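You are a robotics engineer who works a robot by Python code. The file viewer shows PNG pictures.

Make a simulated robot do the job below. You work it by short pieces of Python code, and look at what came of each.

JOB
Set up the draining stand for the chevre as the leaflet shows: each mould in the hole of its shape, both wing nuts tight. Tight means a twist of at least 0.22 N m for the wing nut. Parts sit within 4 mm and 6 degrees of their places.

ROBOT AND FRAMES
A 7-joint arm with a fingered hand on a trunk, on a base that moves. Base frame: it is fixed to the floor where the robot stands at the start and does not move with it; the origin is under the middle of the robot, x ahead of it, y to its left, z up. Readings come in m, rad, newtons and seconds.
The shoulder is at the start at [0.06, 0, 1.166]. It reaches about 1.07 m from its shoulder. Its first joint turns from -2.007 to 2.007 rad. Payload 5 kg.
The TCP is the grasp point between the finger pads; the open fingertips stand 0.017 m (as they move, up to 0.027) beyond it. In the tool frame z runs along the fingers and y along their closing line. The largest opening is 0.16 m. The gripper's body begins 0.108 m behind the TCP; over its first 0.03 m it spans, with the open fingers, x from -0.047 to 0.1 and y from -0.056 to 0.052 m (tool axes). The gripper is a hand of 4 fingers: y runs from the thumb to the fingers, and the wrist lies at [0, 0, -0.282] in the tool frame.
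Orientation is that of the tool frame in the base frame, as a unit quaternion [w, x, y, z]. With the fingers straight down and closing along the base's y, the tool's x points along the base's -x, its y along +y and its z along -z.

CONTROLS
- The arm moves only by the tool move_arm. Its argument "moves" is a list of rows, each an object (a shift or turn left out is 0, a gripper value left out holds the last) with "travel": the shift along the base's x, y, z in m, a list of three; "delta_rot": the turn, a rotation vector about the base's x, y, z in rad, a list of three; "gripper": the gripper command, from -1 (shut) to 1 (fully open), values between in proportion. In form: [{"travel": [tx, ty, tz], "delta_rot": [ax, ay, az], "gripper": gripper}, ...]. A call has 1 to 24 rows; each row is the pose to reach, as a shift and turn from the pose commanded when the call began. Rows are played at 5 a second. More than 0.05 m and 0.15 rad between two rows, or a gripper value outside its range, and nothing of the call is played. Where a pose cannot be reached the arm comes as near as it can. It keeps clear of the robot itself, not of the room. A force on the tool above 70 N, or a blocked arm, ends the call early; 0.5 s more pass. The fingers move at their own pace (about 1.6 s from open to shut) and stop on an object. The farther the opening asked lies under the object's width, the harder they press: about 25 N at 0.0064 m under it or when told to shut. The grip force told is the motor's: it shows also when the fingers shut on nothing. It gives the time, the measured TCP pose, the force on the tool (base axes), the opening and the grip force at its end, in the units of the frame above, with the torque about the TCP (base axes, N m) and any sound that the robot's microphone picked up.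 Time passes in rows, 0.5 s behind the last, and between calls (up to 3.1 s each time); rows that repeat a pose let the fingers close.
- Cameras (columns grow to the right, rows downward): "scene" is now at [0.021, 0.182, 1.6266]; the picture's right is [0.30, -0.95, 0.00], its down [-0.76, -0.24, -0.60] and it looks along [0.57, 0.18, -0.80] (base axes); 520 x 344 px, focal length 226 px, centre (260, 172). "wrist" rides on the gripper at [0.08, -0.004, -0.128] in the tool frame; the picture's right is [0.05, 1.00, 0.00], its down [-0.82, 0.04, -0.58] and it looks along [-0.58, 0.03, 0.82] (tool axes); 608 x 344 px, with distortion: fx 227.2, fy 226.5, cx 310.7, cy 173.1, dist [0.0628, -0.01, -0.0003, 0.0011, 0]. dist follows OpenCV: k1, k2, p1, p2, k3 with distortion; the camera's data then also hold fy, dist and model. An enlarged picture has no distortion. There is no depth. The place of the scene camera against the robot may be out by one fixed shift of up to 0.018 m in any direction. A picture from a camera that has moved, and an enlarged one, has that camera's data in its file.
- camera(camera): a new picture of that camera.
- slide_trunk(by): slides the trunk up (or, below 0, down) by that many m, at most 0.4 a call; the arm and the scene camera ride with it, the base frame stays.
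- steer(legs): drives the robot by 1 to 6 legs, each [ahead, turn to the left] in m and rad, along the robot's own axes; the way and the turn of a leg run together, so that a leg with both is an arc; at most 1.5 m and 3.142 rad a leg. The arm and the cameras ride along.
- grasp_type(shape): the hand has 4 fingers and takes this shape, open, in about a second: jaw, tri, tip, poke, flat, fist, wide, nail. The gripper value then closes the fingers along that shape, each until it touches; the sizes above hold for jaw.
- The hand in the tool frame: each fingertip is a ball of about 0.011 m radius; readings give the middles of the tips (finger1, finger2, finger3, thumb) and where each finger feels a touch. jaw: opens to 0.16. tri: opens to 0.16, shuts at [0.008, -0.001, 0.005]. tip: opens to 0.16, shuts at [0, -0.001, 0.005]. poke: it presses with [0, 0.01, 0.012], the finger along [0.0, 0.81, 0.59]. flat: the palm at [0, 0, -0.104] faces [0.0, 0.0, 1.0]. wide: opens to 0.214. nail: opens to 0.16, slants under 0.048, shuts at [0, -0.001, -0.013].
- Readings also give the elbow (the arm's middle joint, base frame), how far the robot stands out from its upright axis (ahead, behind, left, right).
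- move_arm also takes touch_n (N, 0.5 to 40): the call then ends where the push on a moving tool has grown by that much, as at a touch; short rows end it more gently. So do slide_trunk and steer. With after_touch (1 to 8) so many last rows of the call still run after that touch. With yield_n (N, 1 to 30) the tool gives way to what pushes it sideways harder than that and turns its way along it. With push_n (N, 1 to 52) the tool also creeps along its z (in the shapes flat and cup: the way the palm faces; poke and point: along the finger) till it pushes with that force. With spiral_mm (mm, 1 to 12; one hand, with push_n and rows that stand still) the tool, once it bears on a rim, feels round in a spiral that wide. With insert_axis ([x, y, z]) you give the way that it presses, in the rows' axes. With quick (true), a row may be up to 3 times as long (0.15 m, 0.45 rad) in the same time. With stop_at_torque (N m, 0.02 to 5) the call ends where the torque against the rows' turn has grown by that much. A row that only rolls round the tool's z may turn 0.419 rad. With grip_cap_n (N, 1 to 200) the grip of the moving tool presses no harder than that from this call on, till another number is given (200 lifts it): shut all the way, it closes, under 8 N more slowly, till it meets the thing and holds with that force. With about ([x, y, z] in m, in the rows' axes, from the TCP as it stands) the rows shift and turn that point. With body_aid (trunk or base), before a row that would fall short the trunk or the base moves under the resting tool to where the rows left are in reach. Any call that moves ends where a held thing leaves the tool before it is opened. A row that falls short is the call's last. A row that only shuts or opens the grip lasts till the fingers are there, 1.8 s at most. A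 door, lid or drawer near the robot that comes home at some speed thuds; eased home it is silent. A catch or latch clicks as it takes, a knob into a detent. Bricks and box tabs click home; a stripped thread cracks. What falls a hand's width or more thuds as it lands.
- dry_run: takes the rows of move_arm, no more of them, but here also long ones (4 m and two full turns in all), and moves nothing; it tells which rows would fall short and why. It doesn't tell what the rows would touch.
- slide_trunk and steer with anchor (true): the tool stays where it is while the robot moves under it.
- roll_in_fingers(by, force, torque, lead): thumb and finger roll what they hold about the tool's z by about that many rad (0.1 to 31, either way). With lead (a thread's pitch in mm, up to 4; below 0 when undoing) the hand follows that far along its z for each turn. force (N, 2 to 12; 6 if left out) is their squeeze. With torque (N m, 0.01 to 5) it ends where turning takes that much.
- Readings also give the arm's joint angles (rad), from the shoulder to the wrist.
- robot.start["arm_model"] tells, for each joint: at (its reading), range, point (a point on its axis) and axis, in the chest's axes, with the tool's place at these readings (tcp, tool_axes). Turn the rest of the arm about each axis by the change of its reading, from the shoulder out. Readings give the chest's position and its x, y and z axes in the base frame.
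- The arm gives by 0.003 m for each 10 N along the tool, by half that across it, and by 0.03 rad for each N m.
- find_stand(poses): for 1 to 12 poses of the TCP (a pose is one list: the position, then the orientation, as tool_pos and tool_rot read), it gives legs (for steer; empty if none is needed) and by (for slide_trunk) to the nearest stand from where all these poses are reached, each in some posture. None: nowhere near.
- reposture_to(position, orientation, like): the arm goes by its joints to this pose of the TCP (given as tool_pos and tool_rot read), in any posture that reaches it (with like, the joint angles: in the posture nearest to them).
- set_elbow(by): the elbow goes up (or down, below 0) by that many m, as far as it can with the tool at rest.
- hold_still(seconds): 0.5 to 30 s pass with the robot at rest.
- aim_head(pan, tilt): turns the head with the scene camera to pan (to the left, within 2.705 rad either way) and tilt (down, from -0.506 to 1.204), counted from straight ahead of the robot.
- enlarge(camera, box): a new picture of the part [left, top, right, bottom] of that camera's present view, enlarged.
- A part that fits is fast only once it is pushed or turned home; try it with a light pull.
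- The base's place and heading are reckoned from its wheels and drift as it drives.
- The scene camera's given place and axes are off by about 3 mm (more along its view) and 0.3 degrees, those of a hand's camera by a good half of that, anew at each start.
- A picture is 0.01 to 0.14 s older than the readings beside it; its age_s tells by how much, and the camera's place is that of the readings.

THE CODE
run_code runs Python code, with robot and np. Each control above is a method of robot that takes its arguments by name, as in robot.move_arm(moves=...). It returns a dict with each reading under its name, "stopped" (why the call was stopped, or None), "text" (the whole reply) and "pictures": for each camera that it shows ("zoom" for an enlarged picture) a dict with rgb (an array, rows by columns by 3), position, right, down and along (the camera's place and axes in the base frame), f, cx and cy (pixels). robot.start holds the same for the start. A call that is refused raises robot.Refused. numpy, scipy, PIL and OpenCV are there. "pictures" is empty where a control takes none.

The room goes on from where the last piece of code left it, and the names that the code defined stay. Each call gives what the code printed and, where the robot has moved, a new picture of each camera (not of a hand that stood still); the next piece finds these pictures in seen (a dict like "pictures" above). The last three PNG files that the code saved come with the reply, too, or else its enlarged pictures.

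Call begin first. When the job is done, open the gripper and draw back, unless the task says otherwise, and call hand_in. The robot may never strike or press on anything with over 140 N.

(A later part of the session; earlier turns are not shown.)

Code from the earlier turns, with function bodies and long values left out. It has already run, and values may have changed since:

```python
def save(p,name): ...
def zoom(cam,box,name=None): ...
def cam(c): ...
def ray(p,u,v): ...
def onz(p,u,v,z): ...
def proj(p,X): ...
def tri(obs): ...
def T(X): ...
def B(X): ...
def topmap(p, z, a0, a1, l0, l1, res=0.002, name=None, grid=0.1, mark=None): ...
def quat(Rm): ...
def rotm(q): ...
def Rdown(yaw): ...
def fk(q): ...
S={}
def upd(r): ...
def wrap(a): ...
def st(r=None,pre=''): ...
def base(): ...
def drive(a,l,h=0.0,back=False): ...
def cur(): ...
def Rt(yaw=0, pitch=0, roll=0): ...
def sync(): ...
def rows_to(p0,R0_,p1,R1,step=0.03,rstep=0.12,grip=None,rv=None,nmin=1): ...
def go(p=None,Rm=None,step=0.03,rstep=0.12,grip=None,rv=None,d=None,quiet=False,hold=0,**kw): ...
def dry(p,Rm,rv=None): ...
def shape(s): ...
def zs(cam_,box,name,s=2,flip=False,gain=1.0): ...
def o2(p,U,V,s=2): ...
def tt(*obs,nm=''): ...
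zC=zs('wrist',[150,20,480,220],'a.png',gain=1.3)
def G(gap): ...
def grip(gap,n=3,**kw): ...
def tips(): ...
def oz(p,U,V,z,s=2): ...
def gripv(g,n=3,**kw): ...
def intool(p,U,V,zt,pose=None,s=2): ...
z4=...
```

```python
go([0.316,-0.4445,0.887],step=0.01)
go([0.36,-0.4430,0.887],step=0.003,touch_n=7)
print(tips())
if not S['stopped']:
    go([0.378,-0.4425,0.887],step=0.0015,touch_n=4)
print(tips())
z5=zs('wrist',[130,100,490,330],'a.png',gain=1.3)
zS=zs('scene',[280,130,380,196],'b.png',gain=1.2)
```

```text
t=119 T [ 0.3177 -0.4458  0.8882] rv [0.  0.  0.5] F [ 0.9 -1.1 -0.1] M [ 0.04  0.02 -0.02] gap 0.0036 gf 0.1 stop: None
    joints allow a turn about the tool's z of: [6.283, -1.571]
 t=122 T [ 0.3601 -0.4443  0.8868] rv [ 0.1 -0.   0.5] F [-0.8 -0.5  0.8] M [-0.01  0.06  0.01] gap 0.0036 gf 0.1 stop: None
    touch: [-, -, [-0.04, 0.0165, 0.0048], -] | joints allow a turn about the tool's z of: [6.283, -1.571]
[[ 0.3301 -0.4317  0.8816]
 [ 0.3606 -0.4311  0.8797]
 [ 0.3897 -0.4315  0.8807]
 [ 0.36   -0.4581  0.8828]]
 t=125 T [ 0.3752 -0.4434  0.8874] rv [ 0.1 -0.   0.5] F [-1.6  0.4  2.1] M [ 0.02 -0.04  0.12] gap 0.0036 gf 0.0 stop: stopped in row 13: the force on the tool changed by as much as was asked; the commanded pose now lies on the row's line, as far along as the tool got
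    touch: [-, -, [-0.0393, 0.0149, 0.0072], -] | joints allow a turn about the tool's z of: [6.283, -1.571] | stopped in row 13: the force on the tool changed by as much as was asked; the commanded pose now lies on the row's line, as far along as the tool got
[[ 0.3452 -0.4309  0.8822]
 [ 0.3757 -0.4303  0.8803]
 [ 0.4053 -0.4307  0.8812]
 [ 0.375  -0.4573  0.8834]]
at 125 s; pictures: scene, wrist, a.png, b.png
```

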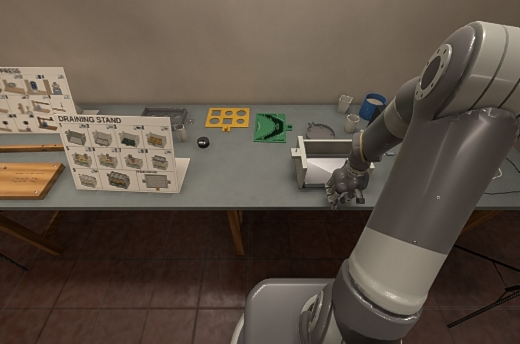

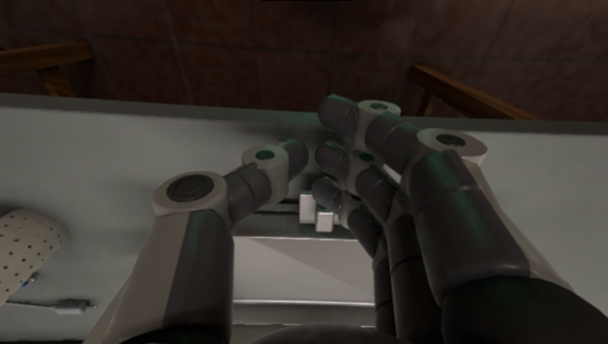

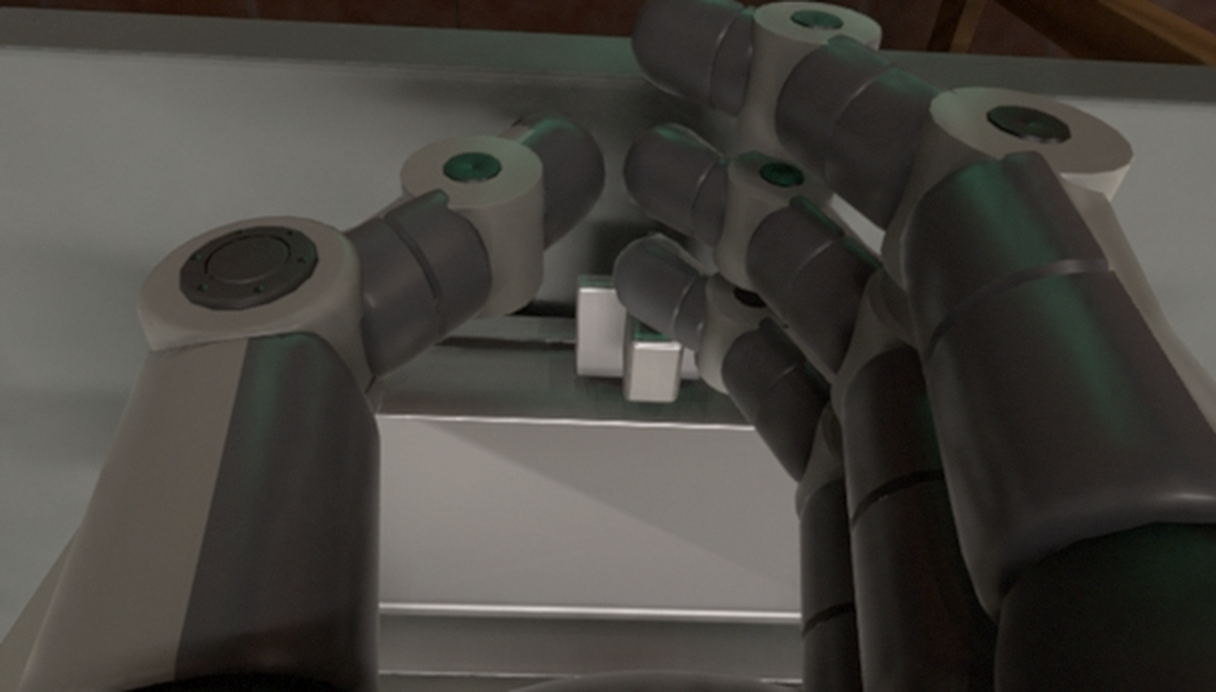

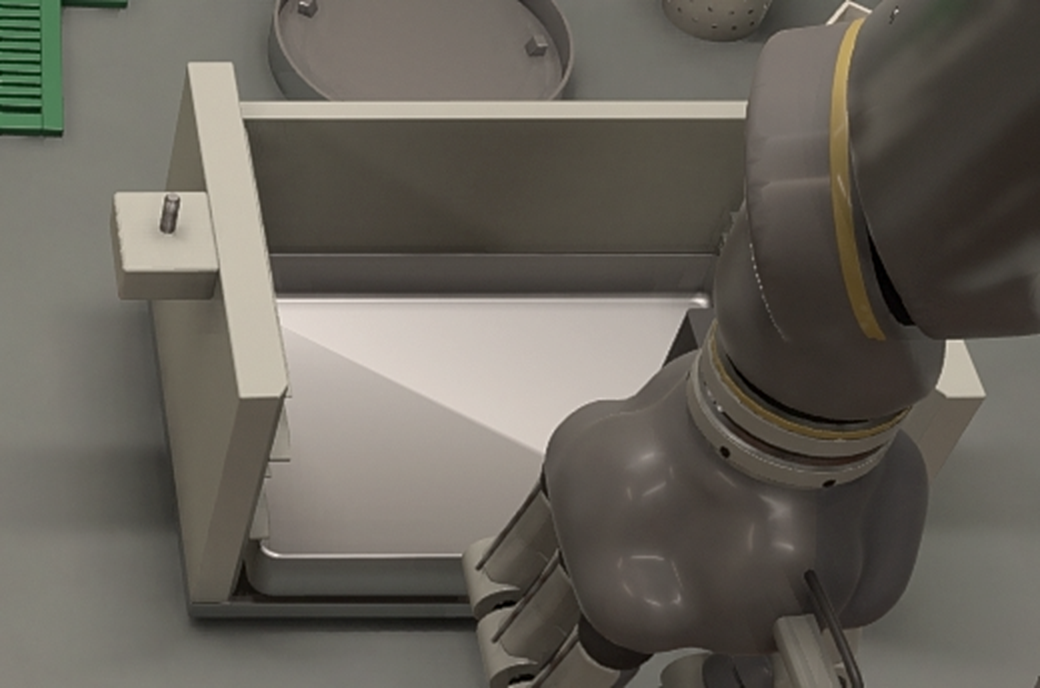

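```python
go(d=[-0.03,0,0],step=0.01)
go([0.345,-0.44,1.08])
grip(0.16,n=1)
go([0.47,-0.427,1.12],Rt(0),hold=1)
z6=zs('wrist',[110,40,510,266],'a.png',gain=1.2)
go([0.45,-0.05,1.10],Rt(-90),hold=1)
zRef=zs('scene',[280,125,390,198],'b.png',gain=1.2)
z7=zs('wrist',[110,100,510,326],'c.png',gain=1.2)
```

```text
t=126 T [ 0.3449 -0.4423  0.8868] rv [ 0.1 -0.1  0.5] F [0.4 0.3 0. ] M [-0.02  0.03  0.02] gap 0.0037 gf 0.1 stop: None
    joints allow a turn about the tool's z of: [6.283, -1.571]
 t=128 T [ 0.346  -0.4386  1.0815] rv [ 0.1 -0.   0.5] F [ 0.7 -0.3 -0.5] M [ 0.    0.02 -0.01] gap 0.0037 gf 0.0 stop: None
    joints allow a turn about the tool's z of: [5.236, -0.698]
 t=130 T [ 0.3461 -0.4388  1.0811] rv [ 0.1 -0.   0.5] F [-0.8  0.5  0.4] M [-0.01 -0.01  0.02] gap 0.1603 gf 0.1 stop: None
    mean force: [0.14, 0.08, 0.19] | joints allow a turn about the tool's z of: [5.236, -0.698]
   tips [[0.03, 0.0903, 0.0072], [0.0003, 0.0901, 0.0067], [-0.0299, 0.09, 0.0075], [-0.0003, -0.0925, 0.0045]]
 t=132 T [ 0.4702 -0.4263  1.12  ] rv [ 0.   0.  -0.1] F [-0.3 -0.9 -0.3] M [-0.03  0.02  0.01] gap 0.1603 gf 0.1 stop: None
    joints allow a turn about the tool's z of: [6.283, -0.873]
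 t=135 T [ 0.449  -0.0497  1.1005] rv [ -0.4   0.  -90.1] F [-0.3  0.2  0.4] M [ 0.03 -0.04 -0.01] gap 0.1603 gf 0.0 stop: None
    joints allow a turn about the tool's z of: [4.712, -3.316]
at 135 s; pictures: scene, wrist, a.png, b.png, c.png
```

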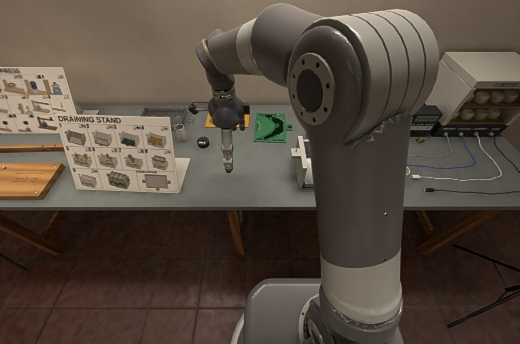

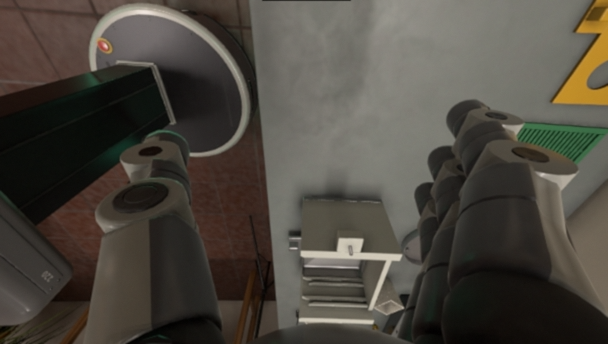

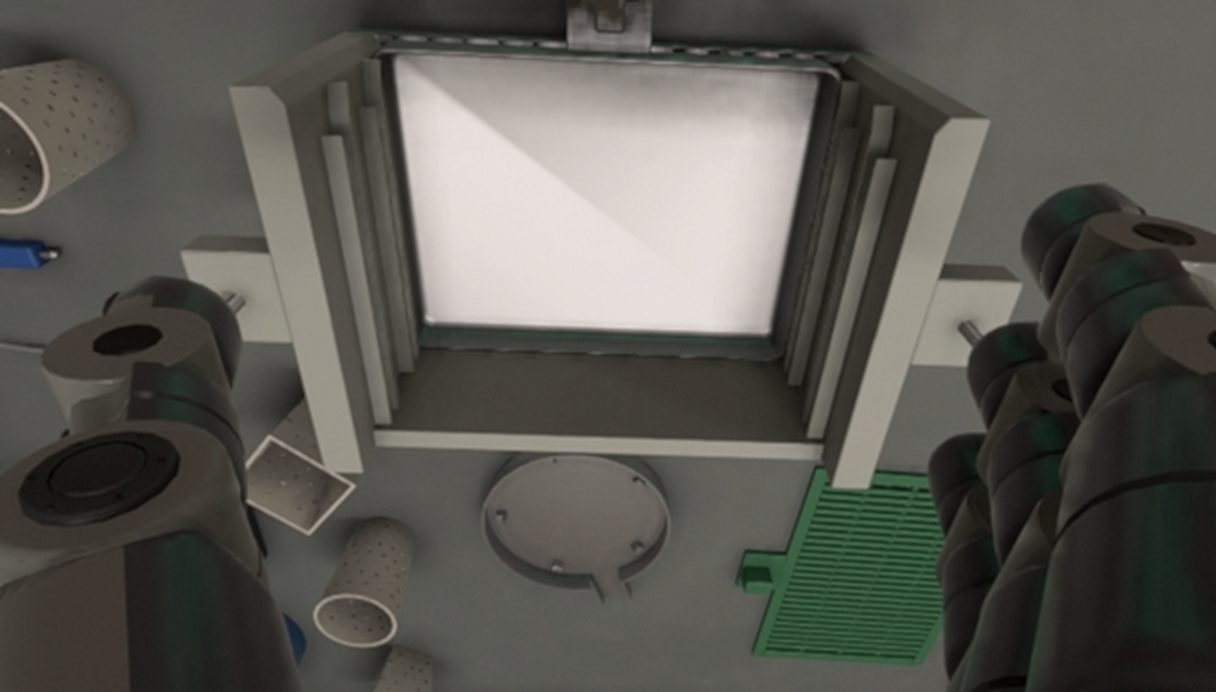

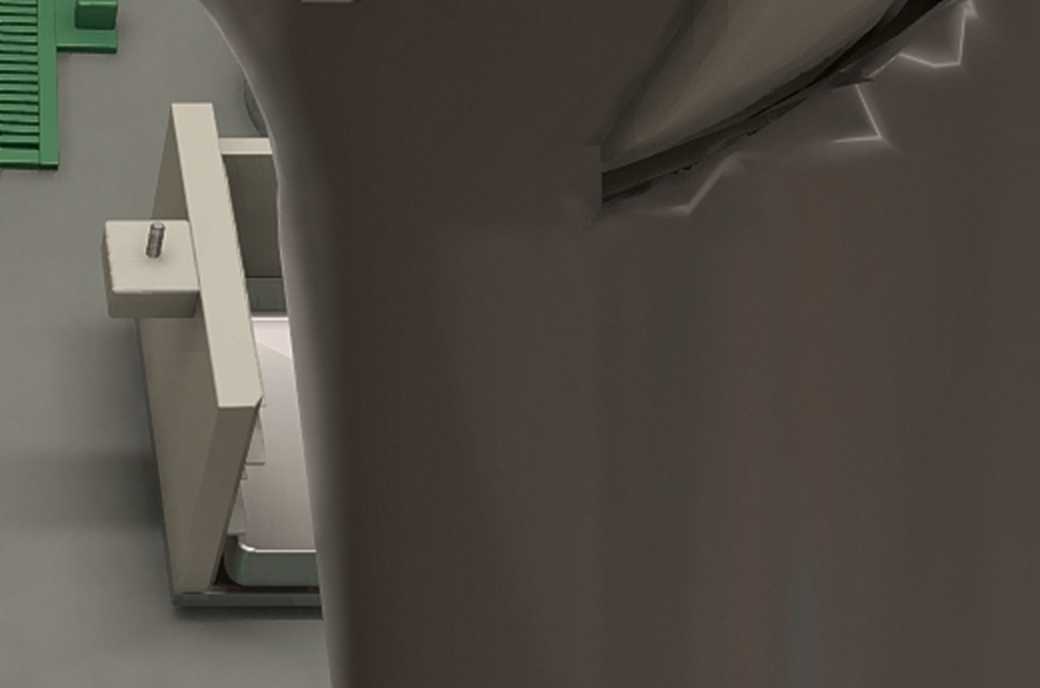

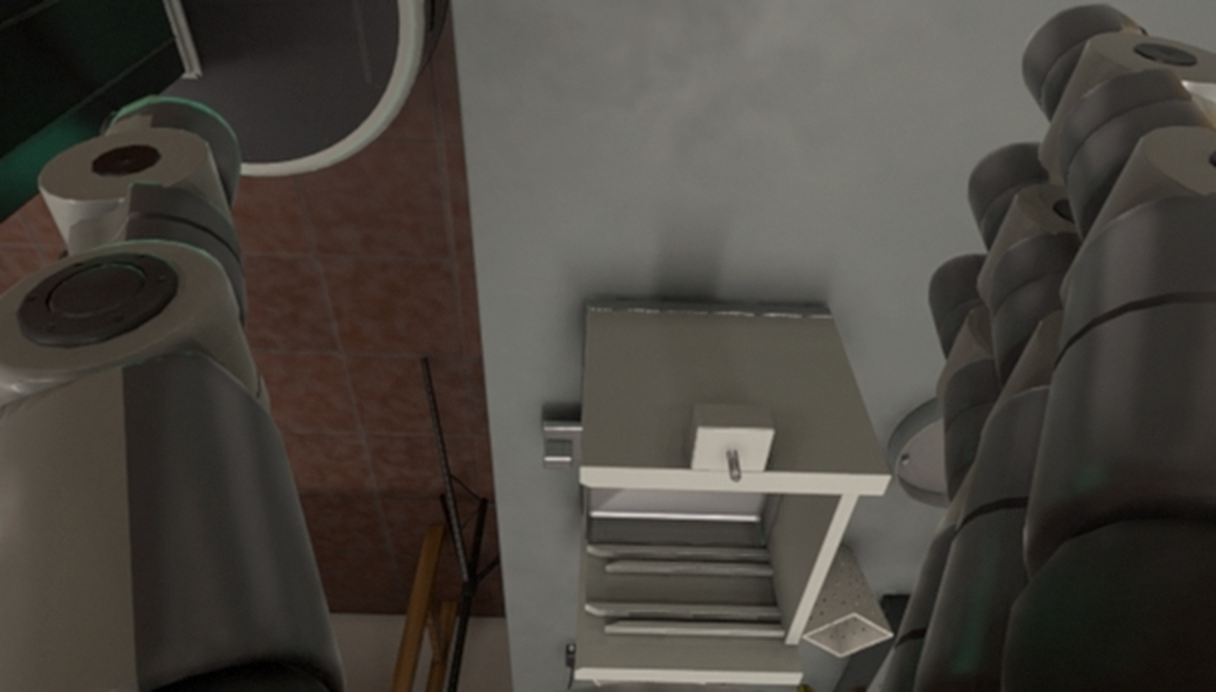

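```python
p1=tt((z6,989,120),(z7,580,467),nm='L top front outer')
p2=tt((z6,868,488),(z7,891,476),nm='L top back outer')
p3=tt((z6,832,487),(z7,883,494),nm='L top back inner')
p4=tt((z6,1021,281),(z7,695,427),nm='L ear front outer')
p5=tt((z6,964,327),(z7,731,453),nm='L stud base')
tt((z6,231,87),(zC,96,227),nm='R top front outer')
for P,u in [(p1,(218,407)),(p2,(172,104)),(p3,(212,104)),(p4,(112,291)),(p5,(153,254))]:
    print(oz(zRef,*u,P[2])-P)
print(oz(z6,231,87,p1[2]),oz(z6,362,472,p1[2]),oz(z6,181,250,p4[2]),oz(z6,238,300,p4[2]))
print('stud top', tt((z7,736,476),(zRef,157,226)), oz(z7,736,476,1.0))
```

```text
L top front outer [ 0.443  -0.2989  0.9915] [0. 0.]
L top back outer [ 0.6133 -0.2967  0.9915] [0.5 0.5]
L top back inner [ 0.6138 -0.3141  0.9911] [0.4 0.4]
L ear front outer [ 0.5021 -0.2638  0.9902] [0.3 0.3]
L stud base [ 0.5228 -0.2808  0.9925] [0.1 0.1]
R top front outer [ 0.4465 -0.562   0.9838] [0.3 0.3]
[0.0035 0.0056 0.    ]
[0.0046 0.0047 0.    ]
[0.0046 0.0045 0.    ]
[0.0061 0.0065 0.    ]
[0.0039 0.0055 0.    ]
[ 0.4451 -0.558   0.9915] [ 0.6147 -0.5403  0.9915] [ 0.5057 -0.5934  0.9902] [ 0.5263 -0.5768  0.9902]
 [ 0.5222 -0.2737  1.0123] [0.8 0.8]
stud top [ 0.5222 -0.2737  1.0123] [ 0.5259 -0.2901  1.    ]
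at 135 s; pictures: none, as the robot has not moved
```

```python
LM0=dict(p1=p1,p2=p2,p3=p3,p4=p4,p5=p5)
base0=base()
def steer(legs,**kw):
    r=upd(robot.steer(legs=legs,**kw)); st(r); print('base',base()); sync(); return r
steer([[0.24,0.0]])
go([0.76,-0.24,1.02],Rt(0),hold=1); print(S['joint angles'])
zg1=zs('wrist',[160,40,460,230],'a.png',gain=1.3)
```

```text
t=137 T [ 0.686  -0.0482  1.1005] rv [ -0.4   0.  -89.9] F [-0.7  0.1  0.7] M [-0.   -0.04 -0.01] gap 0.1603 gf 0.2 stop: None
base (array([ 0.1305, -0.2982]), 0.008999999999999897)
 t=140 T [ 0.7585 -0.24    1.0203] rv [0.1 0.2 0. ] F [-0.2 -0.1  0.3] M [0.05 0.04 0.01] gap 0.1603 gf 0.0 stop: None
    joints allow a turn about the tool's z of: [6.283, -1.571]
[0.176, 0.525, 0.354, 1.653, -0.529, 1.178, -1.641]
at 140 s; pictures: scene, wrist, a.png
```

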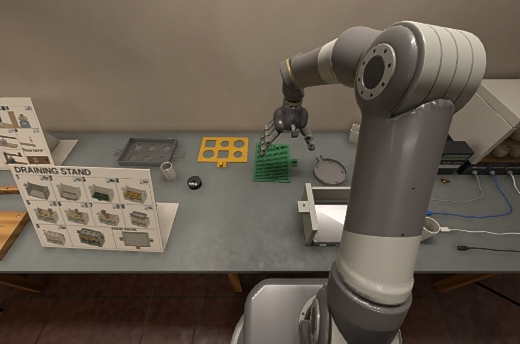

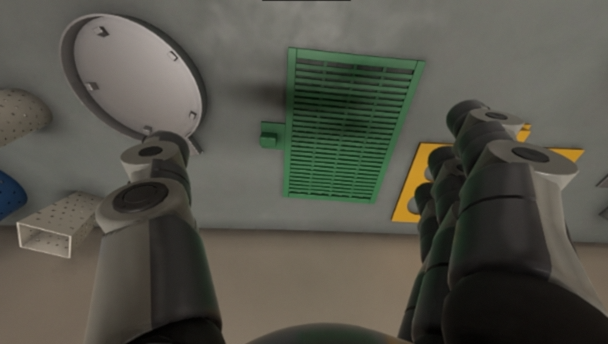

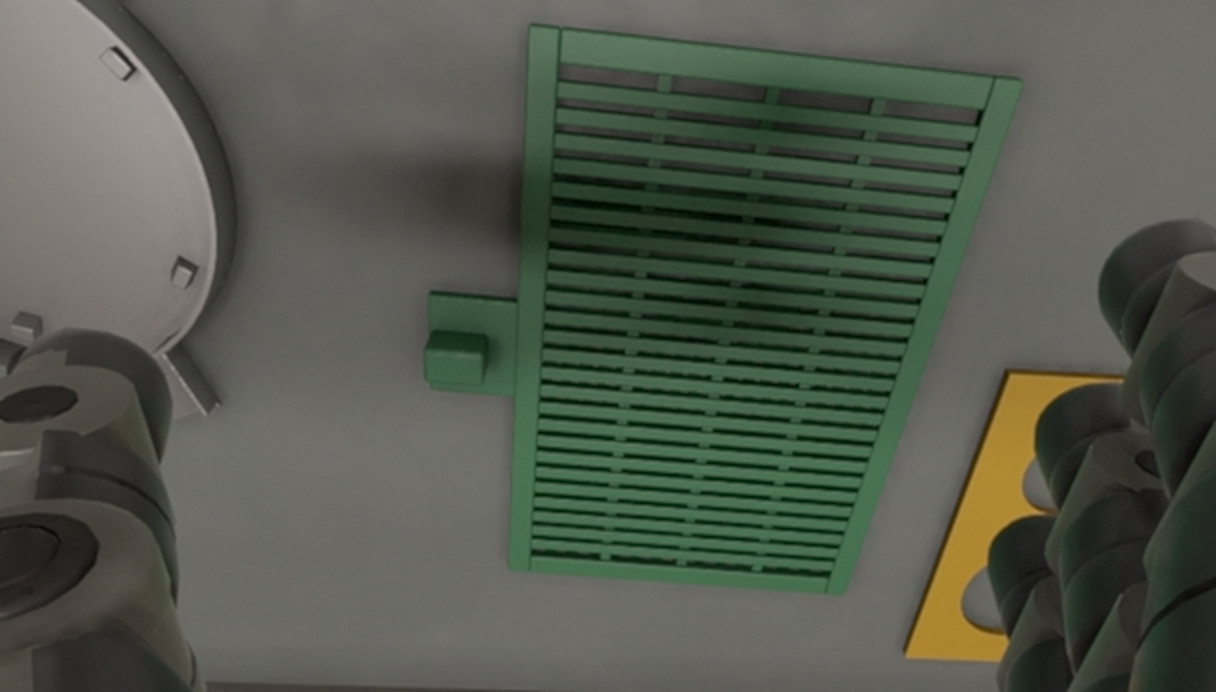

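```python
def rect(c,nm=''):
    c=np.array(c); e=[c[(i+1)%4]-c[i] for i in range(4)]
    print(nm,'centre',c.mean(0),'sides',[round(float(np.linalg.norm(x)),4) for x in e],'angles',[round(float((np.degrees(np.arctan2(x[1],x[0]))+45)%90-45),2) for x in e])
for z in (0.859,0.861):
    c=[oz(zg1,*u,z) for u in [(529,25),(1023,80),(845,594),(508,570)]]; rect(c,z)
print([oz(zg1,*u,0.878) for u in [(426,348),(484,352),(481,385),(425,381)]])
print([oz(zg1,*u,0.860) for u in [(429,293),(517,300),(512,396),(430,390)]])
grip(0.04,n=2)
go([0.835,-0.298,0.93],Rt(-1.5),hold=1)
zg2=zs('wrist',[210,70,410,200],'a.png',gain=1.3)
```

```text
0.859 centre [ 0.8246 -0.1957  0.859 ] sides [0.1561, 0.2201, 0.1569, 0.2207] angles [-2.62, -2.51, -2.39, -2.72]
0.861 centre [ 0.8236 -0.1961  0.861 ] sides [0.155, 0.2185, 0.1558, 0.2192] angles [-2.62, -2.51, -2.39, -2.72]
[array([ 0.8121, -0.304 ,  0.878 ]), array([ 0.8126, -0.2835,  0.878 ]), array([ 0.826 , -0.2851,  0.878 ]), array([ 0.8254, -0.3054,  0.878 ])]
[array([ 0.799 , -0.3052,  0.86  ]), array([ 0.8   , -0.2733,  0.86  ]), array([ 0.8401, -0.2758,  0.86  ]), array([ 0.8391, -0.3077,  0.86  ])]
 t=143 T [ 0.7585 -0.2399  1.0204] rv [0.1 0.2 0. ] F [-0.4 -0.2  0.9] M [0.02 0.02 0.03] gap 0.0395 gf 0.0 stop: None
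    mean force: [0.07, -0.02, 0.0] | joints allow a turn about the tool's z of: [6.283, -1.571]
   tips [[0.0299, 0.0306, 0.0058], [-0.0005, 0.0302, 0.0063], [-0.0295, 0.0298, 0.0059], [-0.0002, -0.032, 0.0039]]
 t=145 T [ 0.8366 -0.3     0.9288] rv [-0.1  0.3 -1.5] F [ 0.1 -0.5  0.1] M [ 0.    0.02 -0.02] gap 0.0397 gf 0.0 stop: None
    joints allow a turn about the tool's z of: [6.283, -1.571]
at 145 s; pictures: scene, wrist, a.png
```

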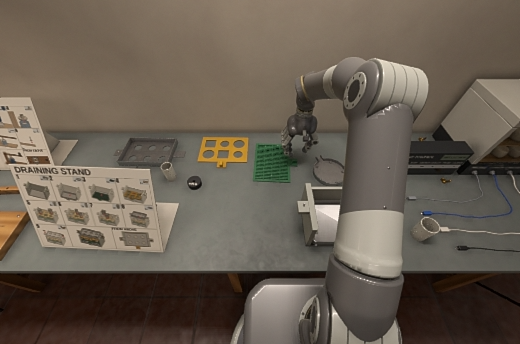

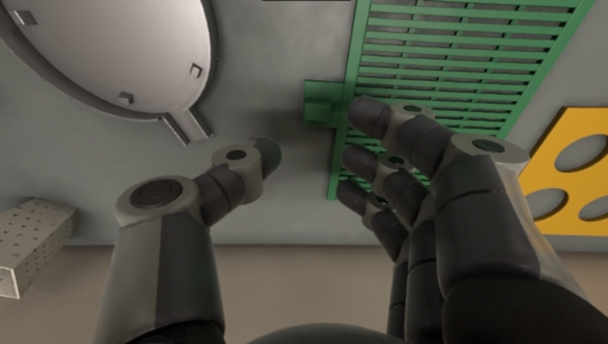

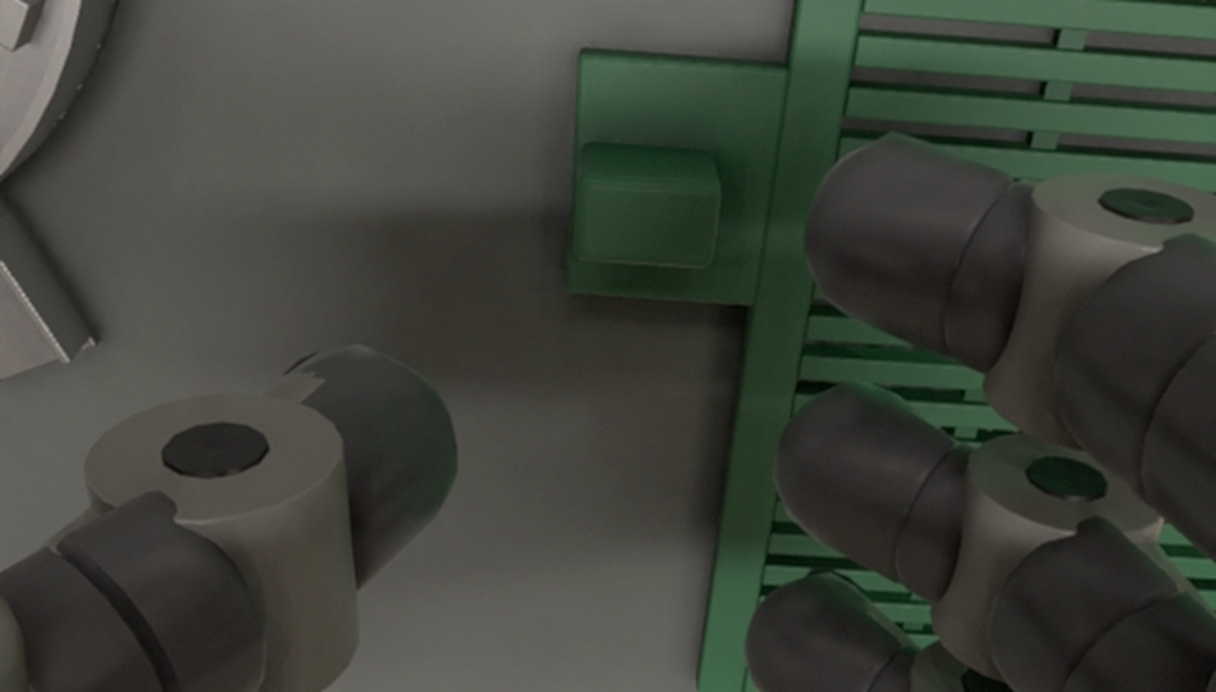

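```python
tt((zg1,429,293),(zg2,581,50),nm='tab near outer')
tt((zg1,517,300),(zg2,788,68),nm='tab near inner')
tt((zg1,512,396),(zg2,751,305),nm='tab far inner')
tt((zg1,481,385),(zg2,712,266),nm='knob far inner')
for z in (0.878,0.880): print([oz(zg2,*u,z) for u in [(578,184),(719,192),(712,266),(573,259)]])
print([oz(zg2,*u,0.861) for u in [(581,50),(788,68),(751,305),(568,292)]])
```

```text
tab near outer [ 0.802  -0.3063  0.8535] [0.4 0.4]
tab near inner [ 0.8035 -0.2735  0.8534] [0.8 0.8]
tab far inner [ 0.843  -0.2759  0.8561] [0.7 0.7]
knob far inner [ 0.8283 -0.2852  0.875 ] [0.7 0.7]
[array([ 0.8156, -0.3059,  0.878 ]), array([ 0.8163, -0.2849,  0.878 ]), array([ 0.8279, -0.2851,  0.878 ]), array([ 0.8273, -0.3065,  0.878 ])]
[array([ 0.8149, -0.3058,  0.88  ]), array([ 0.8156, -0.2851,  0.88  ]), array([ 0.8271, -0.2853,  0.88  ]), array([ 0.8265, -0.3065,  0.88  ])]
[array([ 0.8006, -0.3059,  0.861 ]), array([ 0.8024, -0.274 ,  0.861 ]), array([ 0.8415, -0.2762,  0.861 ]), array([ 0.8399, -0.3078,  0.861 ])]
at 145 s; pictures: none, as the robot has not moved
```

```python
grip(0.034,n=1)
go([0.822,-0.295,0.895],Rt(-2.5,0,8),step=0.015,hold=1)
print(tips())
go([0.822,-0.295,0.8782],step=0.003,touch_n=2.5,hold=1)
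print(tips())
zg3=zs('wrist',[210,70,410,200],'a.png',gain=1.3)
```

```text
t=146 T [ 0.8364 -0.2998  0.9293] rv [-0.   0.3 -1.5] F [-0.7  0.6 -0.7] M [ 0.    0.04 -0.01] gap 0.0337 gf 0.1 stop: None
    mean force: [-0.1, 0.1, 0.0] | joints allow a turn about the tool's z of: [6.283, -1.571]
   tips [[0.0296, 0.0273, 0.0059], [0.0004, 0.0266, 0.0055], [-0.03, 0.0276, 0.0061], [0.0, -0.0285, 0.0031]]
 t=147 T [ 0.822  -0.2955  0.8953] rv [ 8.2  0.1 -2.7] F [-0.1  0.1  0.5] M [ 0.03  0.   -0.01] gap 0.0354 gf 0.0 stop: None
    joints allow a turn about the tool's z of: [6.283, -1.571]
[[ 0.794  -0.2662  0.894 ]
 [ 0.8229 -0.2684  0.8936]
 [ 0.8529 -0.2677  0.8932]
 [ 0.8207 -0.3248  0.8868]]
 t=148 T [ 0.8208 -0.2954  0.8786] rv [ 8.1  0.1 -2.7] F [-0.3  1.  -0.7] M [-0.03 -0.03  0.  ] gap 0.0354 gf 0.0 stop: None
    joints allow a turn about the tool's z of: [6.283, -1.571]
[[ 0.7927 -0.2661  0.8773]
 [ 0.8217 -0.2683  0.8769]
 [ 0.8516 -0.2677  0.8764]
 [ 0.8194 -0.3247  0.8701]]
at 148 s; pictures: scene, wrist, a.png
```

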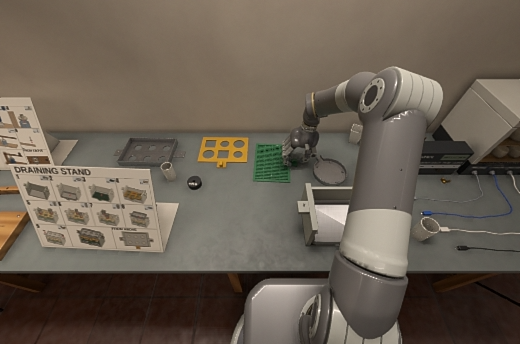

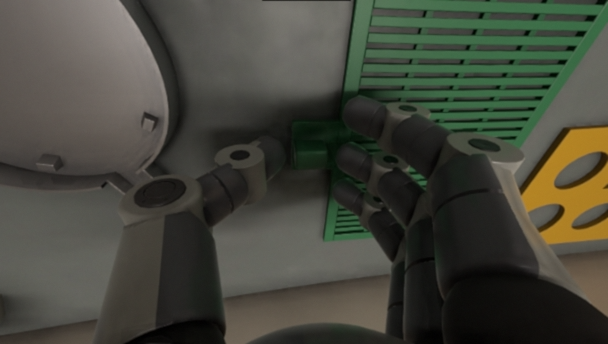

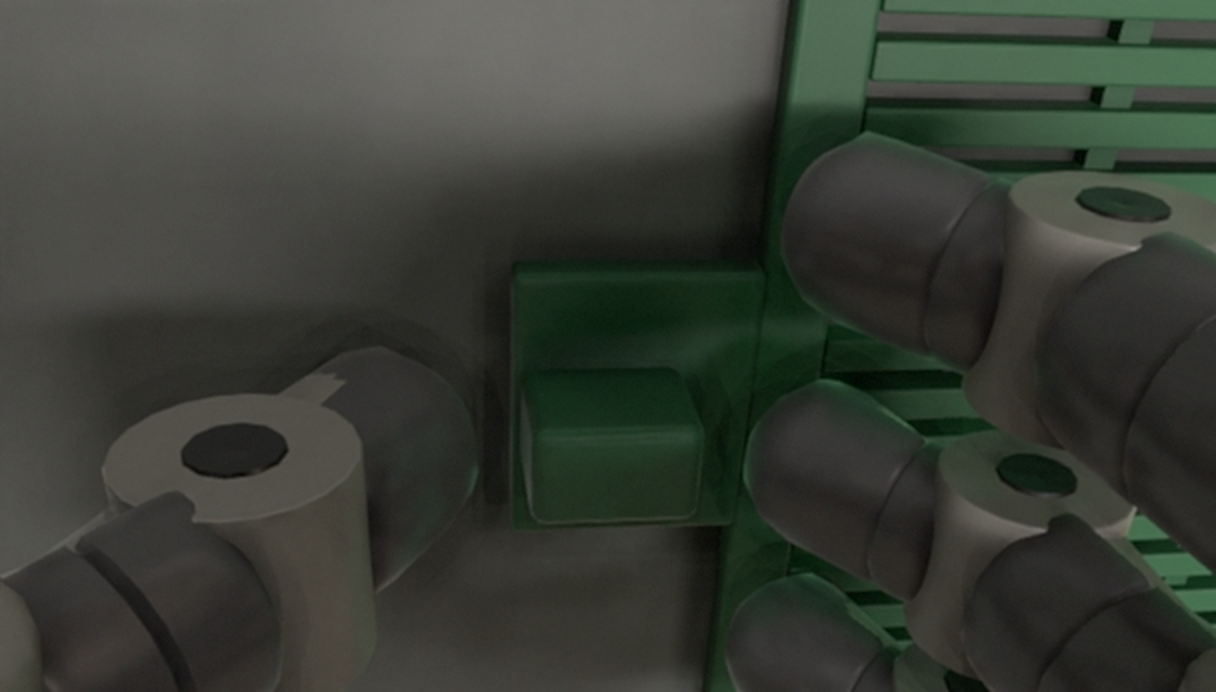

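```python
def pr(p,P,s=2): return (proj(p,B(np.atleast_2d(P)))+0.5)*s-0.5
print(pr(zg3,tips()))
for z in (0.878,0.880): print([oz(zg3,*u,z) for u in [(535,437),(701,434),(697,519),(530,521)]])
print([oz(zg3,*u,0.861) for u in [(513,268),(764,267),(730,523),(513,526)]])
tt((zg1,429,293),(zg2,581,50),(zg3,513,268),nm='tab near outer')
tt((zg1,512,396),(zg2,751,305),(zg3,730,523),nm='tab far inner')
tt((zg1,481,385),(zg2,712,266),(zg3,697,519),nm='knob far inner')
```

```text
[[870.0844 260.811 ]
 [823.3636 474.5839]
 [804.5395 650.3461]
 [378.237  462.4276]]
[array([ 0.8127, -0.3054,  0.878 ]), array([ 0.8138, -0.285 ,  0.878 ]), array([ 0.8263, -0.2849,  0.878 ]), array([ 0.8247, -0.3063,  0.878 ])]
[array([ 0.8115, -0.3055,  0.88  ]), array([ 0.8126, -0.2855,  0.88  ]), array([ 0.825 , -0.2854,  0.88  ]), array([ 0.8234, -0.3065,  0.88  ])]
[array([ 0.7982, -0.3061,  0.861 ]), array([ 0.7997, -0.274 ,  0.861 ]), array([ 0.8392, -0.2759,  0.861 ]), array([ 0.8369, -0.3077,  0.861 ])]
tab near outer [ 0.8015 -0.3061  0.8541] [0.4 0.6 0.6]
tab far inner [ 0.8418 -0.2756  0.858 ] [0.6 1.  0.7]
knob far inner [ 0.8275 -0.285   0.8766] [0.8 0.9 0.4]
at 148 s; pictures: none, as the robot has not moved
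```

```python
go(d=[0,0,-0.0006],hold=1)
grip(0.0,n=4)
print(tips())
zg4=zs('wrist',[200,0,608,260],'a.png',gain=1.3); pose4=cur()
go(d=[0,0,0.02],step=0.004,hold=4)
print(tips(),S['fingertips'])
zg5=zs('wrist',[200,0,608,260],'b.png',gain=1.3); pose5=cur()
```

```text
t=149 T [ 0.821  -0.2953  0.8783] rv [ 8.   0.  -2.7] F [-0.3  0.5  0.5] M [ 0.   -0.04  0.02] gap 0.0354 gf 0.1 stop: None
    joints allow a turn about the tool's z of: [6.283, -1.571]
 t=151 T [ 0.821  -0.2953  0.8783] rv [ 8.   0.  -2.7] F [ 0.8 -0.5  0.2] M [ 0.02 -0.    0.01] gap 0.0136 gf 0.1 stop: None
    mean force: [-0.1, -0.08, 0.13] | touch: [-, -, -, [0.0004, -0.0112, 0.0048]] | joints allow a turn about the tool's z of: [6.283, -1.571]
   tips [[0.0299, 0.0087, 0.0057], [0.0004, 0.0213, 0.0066], [-0.0306, 0.0082, 0.0053], [0.0005, -0.0227, 0.0035]]
[[ 0.7915 -0.2845  0.874 ]
 [ 0.8216 -0.2733  0.8747]
 [ 0.8519 -0.2878  0.8741]
 [ 0.8194 -0.3172  0.8717]]
 t=153 T [ 0.8213 -0.2954  0.8975] rv [ 8.1 -0.  -2.7] F [ 0.1  0.8 -1. ] M [ 0.02 -0.02  0.01] gap 0.0059 gf 25.0 stop: None
    mean force: [0.04, -0.04, -0.89] | touch: [-, [0.0007, 0.0166, 0.0077], -, [-0.0006, -0.0052, 0.0035]] | joints allow a turn about the tool's z of: [6.283, -1.571]
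[[ 0.7917 -0.2995  0.8959]
 [ 0.8226 -0.2692  0.8941]
 [ 0.8514 -0.3027  0.8958]
 [ 0.8209 -0.3089  0.8939]] [[0.0294, -0.0056, 0.0009], [-0.0001, 0.0255, 0.0071], [-0.0304, -0.006, 0.0008], [-0.0002, -0.0138, 0.0017]]
at 153 s; pictures: scene, wrist, a.png, b.png
```

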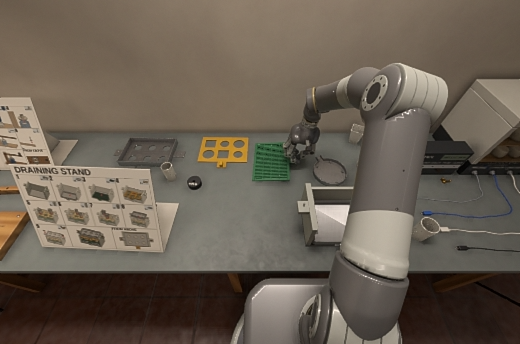

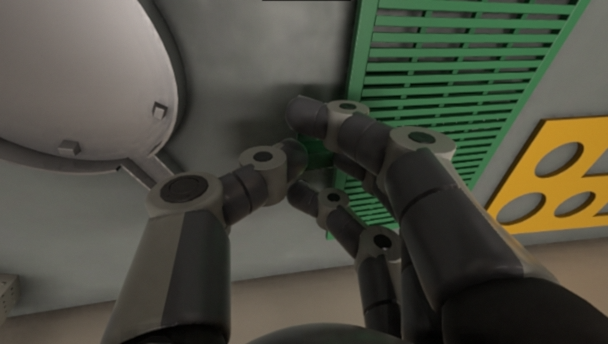

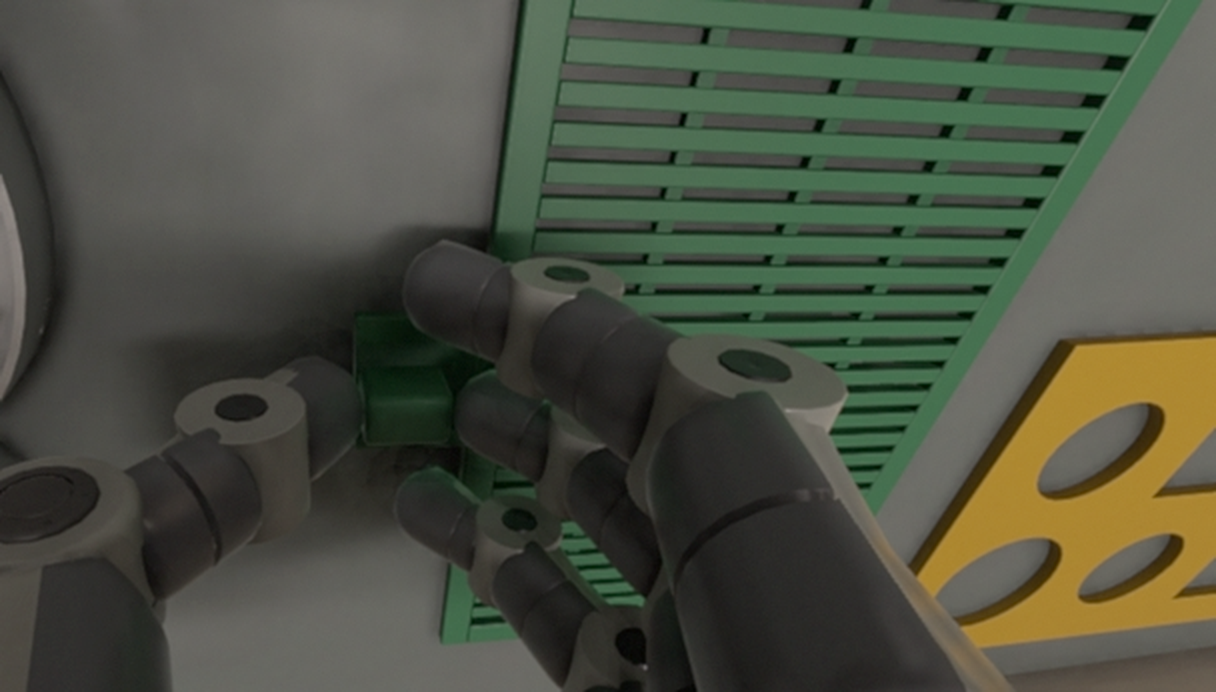

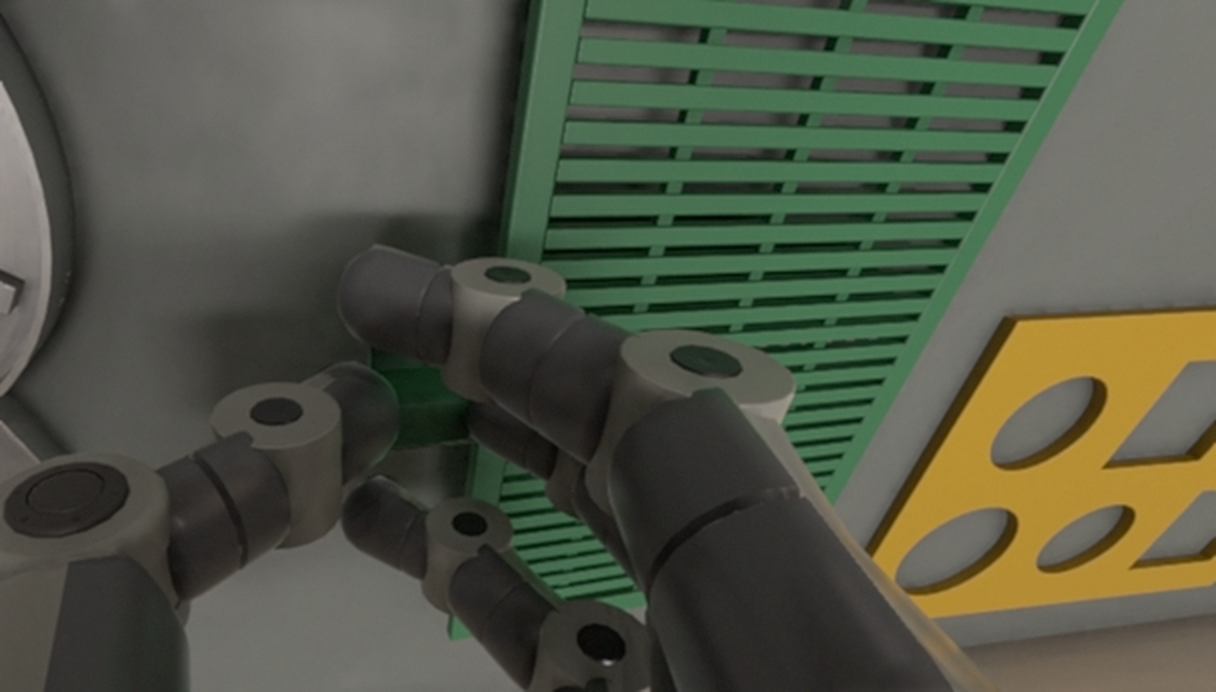

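```python
go(d=[0,0,-0.02],step=0.002,touch_n=2.0)
print(tips())
grip(0.04,n=2)
go([0.822,-0.295,0.93],step=0.015)
go(d=[0,0,0.03])
shape('tip')
grip(0.034,n=3)
go([0.822,-0.295,0.90],Rt(-2.5,0,8),step=0.015,hold=2)
print(tips())
zg3=zs('wrist',[210,70,410,200],'a.png',gain=1.3)
```

```text
t=156 T [ 0.8221 -0.2956  0.8781] rv [ 8.1  0.1 -2.7] F [-0.3  0.5  0.2] M [ 0.1  -0.04 -0.02] gap 0.0051 gf 25.0 stop: None
    touch: [-, [0.0002, 0.0163, 0.0059], -, [-0.0002, -0.0066, 0.0044]] | joints allow a turn about the tool's z of: [6.283, -1.571]
[[ 0.7919 -0.3003  0.8764]
 [ 0.8233 -0.2718  0.8745]
 [ 0.8522 -0.3028  0.8763]
 [ 0.8215 -0.3091  0.8731]]
 t=157 T [ 0.8222 -0.2956  0.878 ] rv [ 7.9  0.  -2.6] F [ 0.2 -0.   0.1] M [ 0.   -0.03 -0.03] gap 0.04 gf 0.1 stop: None
    mean force: [-0.07, 0.04, -0.02] | joints allow a turn about the tool's z of: [6.283, -1.571]
   tips [[0.0298, 0.0296, 0.0052], [0.0, 0.0303, 0.0071], [-0.0304, 0.03, 0.0058], [-0.0001, -0.0329, 0.0039]]
 t=158 T [ 0.8207 -0.2964  0.9297] rv [ 7.9  0.  -2.6] F [ 0.4  0.6 -0.4] M [-0.01  0.02  0.  ] gap 0.0397 gf 0.1 stop: None
    joints allow a turn about the tool's z of: [6.283, -1.396]
 t=159 T [ 0.8214 -0.2945  0.9589] rv [ 7.9  0.  -2.6] F [0.6 0.  0.4] M [ 0.03 -0.02  0.  ] gap 0.0397 gf 0.1 stop: None
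    joints allow a turn about the tool's z of: [6.283, -1.396]
 t=160 T [ 0.8215 -0.2944  0.9586] rv [ 7.9  0.  -2.6] F [ 0.1 -0.3  1.1] M [-0.03  0.05 -0.01] gap 0.1601 gf 0.0 stop: None
[[0.0294, 0.1205, -0.0114], [0.0003, 0.0903, 0.0071], [-0.0299, 0.122, -0.0119], [0.0002, -0.09, 0.0058]]
 t=163 T [ 0.8215 -0.2944  0.9586] rv [ 7.9  0.  -2.6] F [ 0.1 -0.6  0.4] M [ 0.01  0.   -0.01] gap 0.0348 gf 0.0 stop: None
    mean force: [-0.14, 0.06, -0.03] | joints allow a turn about the tool's z of: [6.283, -1.396]
   tips [[0.0298, 0.125, -0.0149], [0.0004, 0.0282, 0.0059], [-0.0299, 0.122, -0.0119], [-0.0002, -0.0302, 0.0046]]
 t=165 T [ 0.8219 -0.295   0.8997] rv [ 7.9  0.  -2.6] F [-0.2 -0.1  0.4] M [ 0.   -0.01 -0.03] gap 0.0345 gf 0.0 stop: None
    mean force: [-0.18, -0.26, -0.42] | joints allow a turn about the tool's z of: [6.283, -1.571]
[[ 0.7977 -0.1721  0.9318]
 [ 0.8228 -0.2663  0.8977]
 [ 0.8574 -0.1837  0.9221]
 [ 0.8208 -0.3243  0.891 ]]
at 165 s; pictures: scene, wrist, a.png
```

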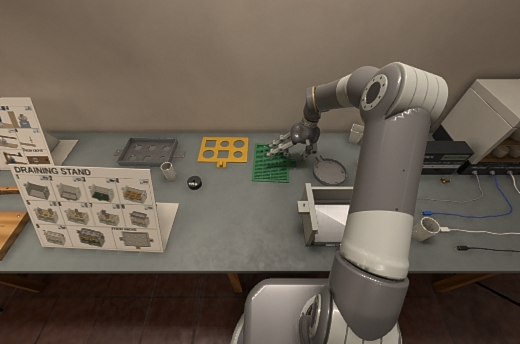

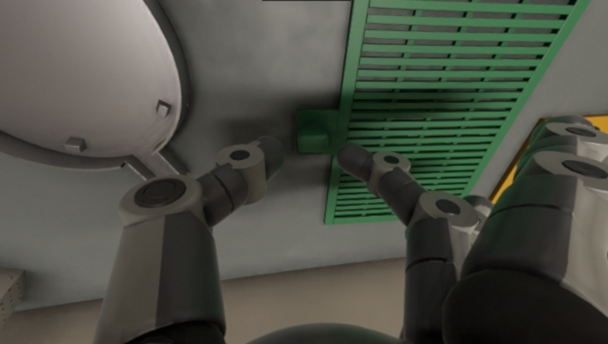

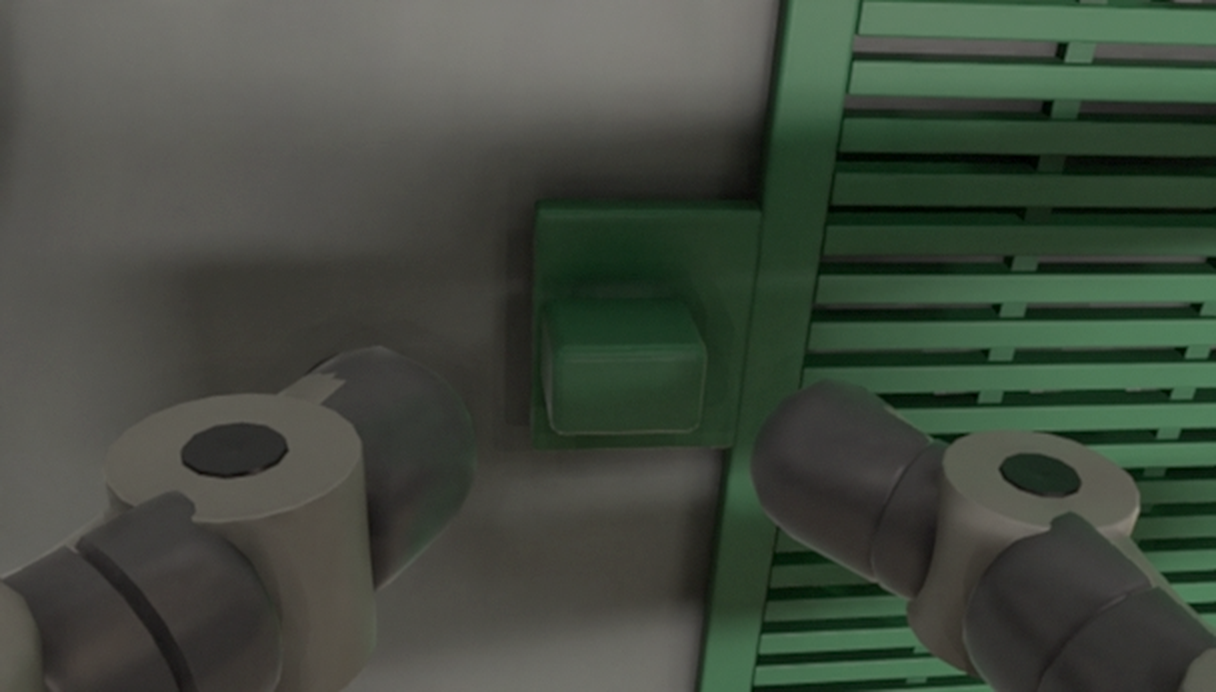

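```python
kc=np.mean([oz(zg3,*u,0.879) for u in [(555,349),(706,347),(701,430),(551,434)]],0); print(kc)
go([kc[0]+0.0008,kc[1]+0.0003,0.8778],step=0.003,touch_n=2.5,hold=1)
print(tips())
def shut(g=-1,maxn=4,**kw):
    for i in range(maxn):
        r=upd(robot.move_arm(moves=[{'gripper':float(g)}]*4,**kw))
        if r['grasp_force']>0.8*kw.get('grip_cap_n',25) or r['grasp_force']>20: break
    st(r); print('   tips',r['fingertips'])
shut()
print(tips())
zg4=zs('wrist',[200,0,608,260],'a.png',gain=1.3); pose4=cur()
go(d=[0,0,0.025],step=0.004,hold=4)
print(tips(),S['fingertips'])
zg5=zs('wrist',[200,0,608,260],'b.png',gain=1.3); pose5=cur()
```

```text
[ 0.8196 -0.2914  0.879 ]
 t=168 T [ 0.8199 -0.2909  0.8773] rv [ 7.9  0.  -2.6] F [-0.5  0.7  0.5] M [-0.02  0.03  0.01] gap 0.0345 gf 0.0 stop: None
    joints allow a turn about the tool's z of: [6.283, -1.571]
[[ 0.7956 -0.1679  0.9094]
 [ 0.8207 -0.2621  0.8753]
 [ 0.8563 -0.1712  0.9092]
 [ 0.8187 -0.3201  0.8686]]
 t=170 T [ 0.8199 -0.2909  0.877 ] rv [ 7.8  0.1 -2.6] F [0.1 0.4 0.9] M [-0.03  0.02  0.  ] gap 0.0176 gf 25.7 stop: None
    mean force: [-0.12, 0.2, 0.03] | touch: [-, [0.0003, 0.0105, 0.0053], -, [0.0002, -0.0107, 0.0048]] | joints allow a turn about the tool's z of: [6.283, -1.571]
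   tips [[0.0293, 0.1028, 0.0019], [-0.0005, 0.0176, 0.0064], [-0.03, 0.0988, 0.003], [0.0007, -0.021, 0.0033]]
[[ 0.7953 -0.1876  0.8892]
 [ 0.8212 -0.2726  0.873 ]
 [ 0.8543 -0.1941  0.8873]
 [ 0.8183 -0.3112  0.8709]]
 t=172 T [ 0.8212 -0.2923  0.9035] rv [ 7.9  0.  -2.5] F [-0.1 -0.  -0.8] M [-0.12 -0.01 -0.02] gap 0.0172 gf 25.4 stop: None
    mean force: [0.19, 0.14, -1.46] | touch: [-, [0.0, 0.0125, 0.0074], -, [0.0001, -0.0113, 0.0041]] | joints allow a turn about the tool's z of: [6.283, -1.571]
[[ 0.7964 -0.189   0.9159]
 [ 0.8225 -0.2727  0.899 ]
 [ 0.8557 -0.1986  0.9114]
 [ 0.8206 -0.3117  0.8977]] [[0.0293, 0.1028, 0.0019], [-0.0005, 0.0188, 0.0072], [-0.0304, 0.0953, 0.0051], [-0.0003, -0.0201, 0.0031]]
at 172 s; pictures: scene, wrist, a.png, b.png
```

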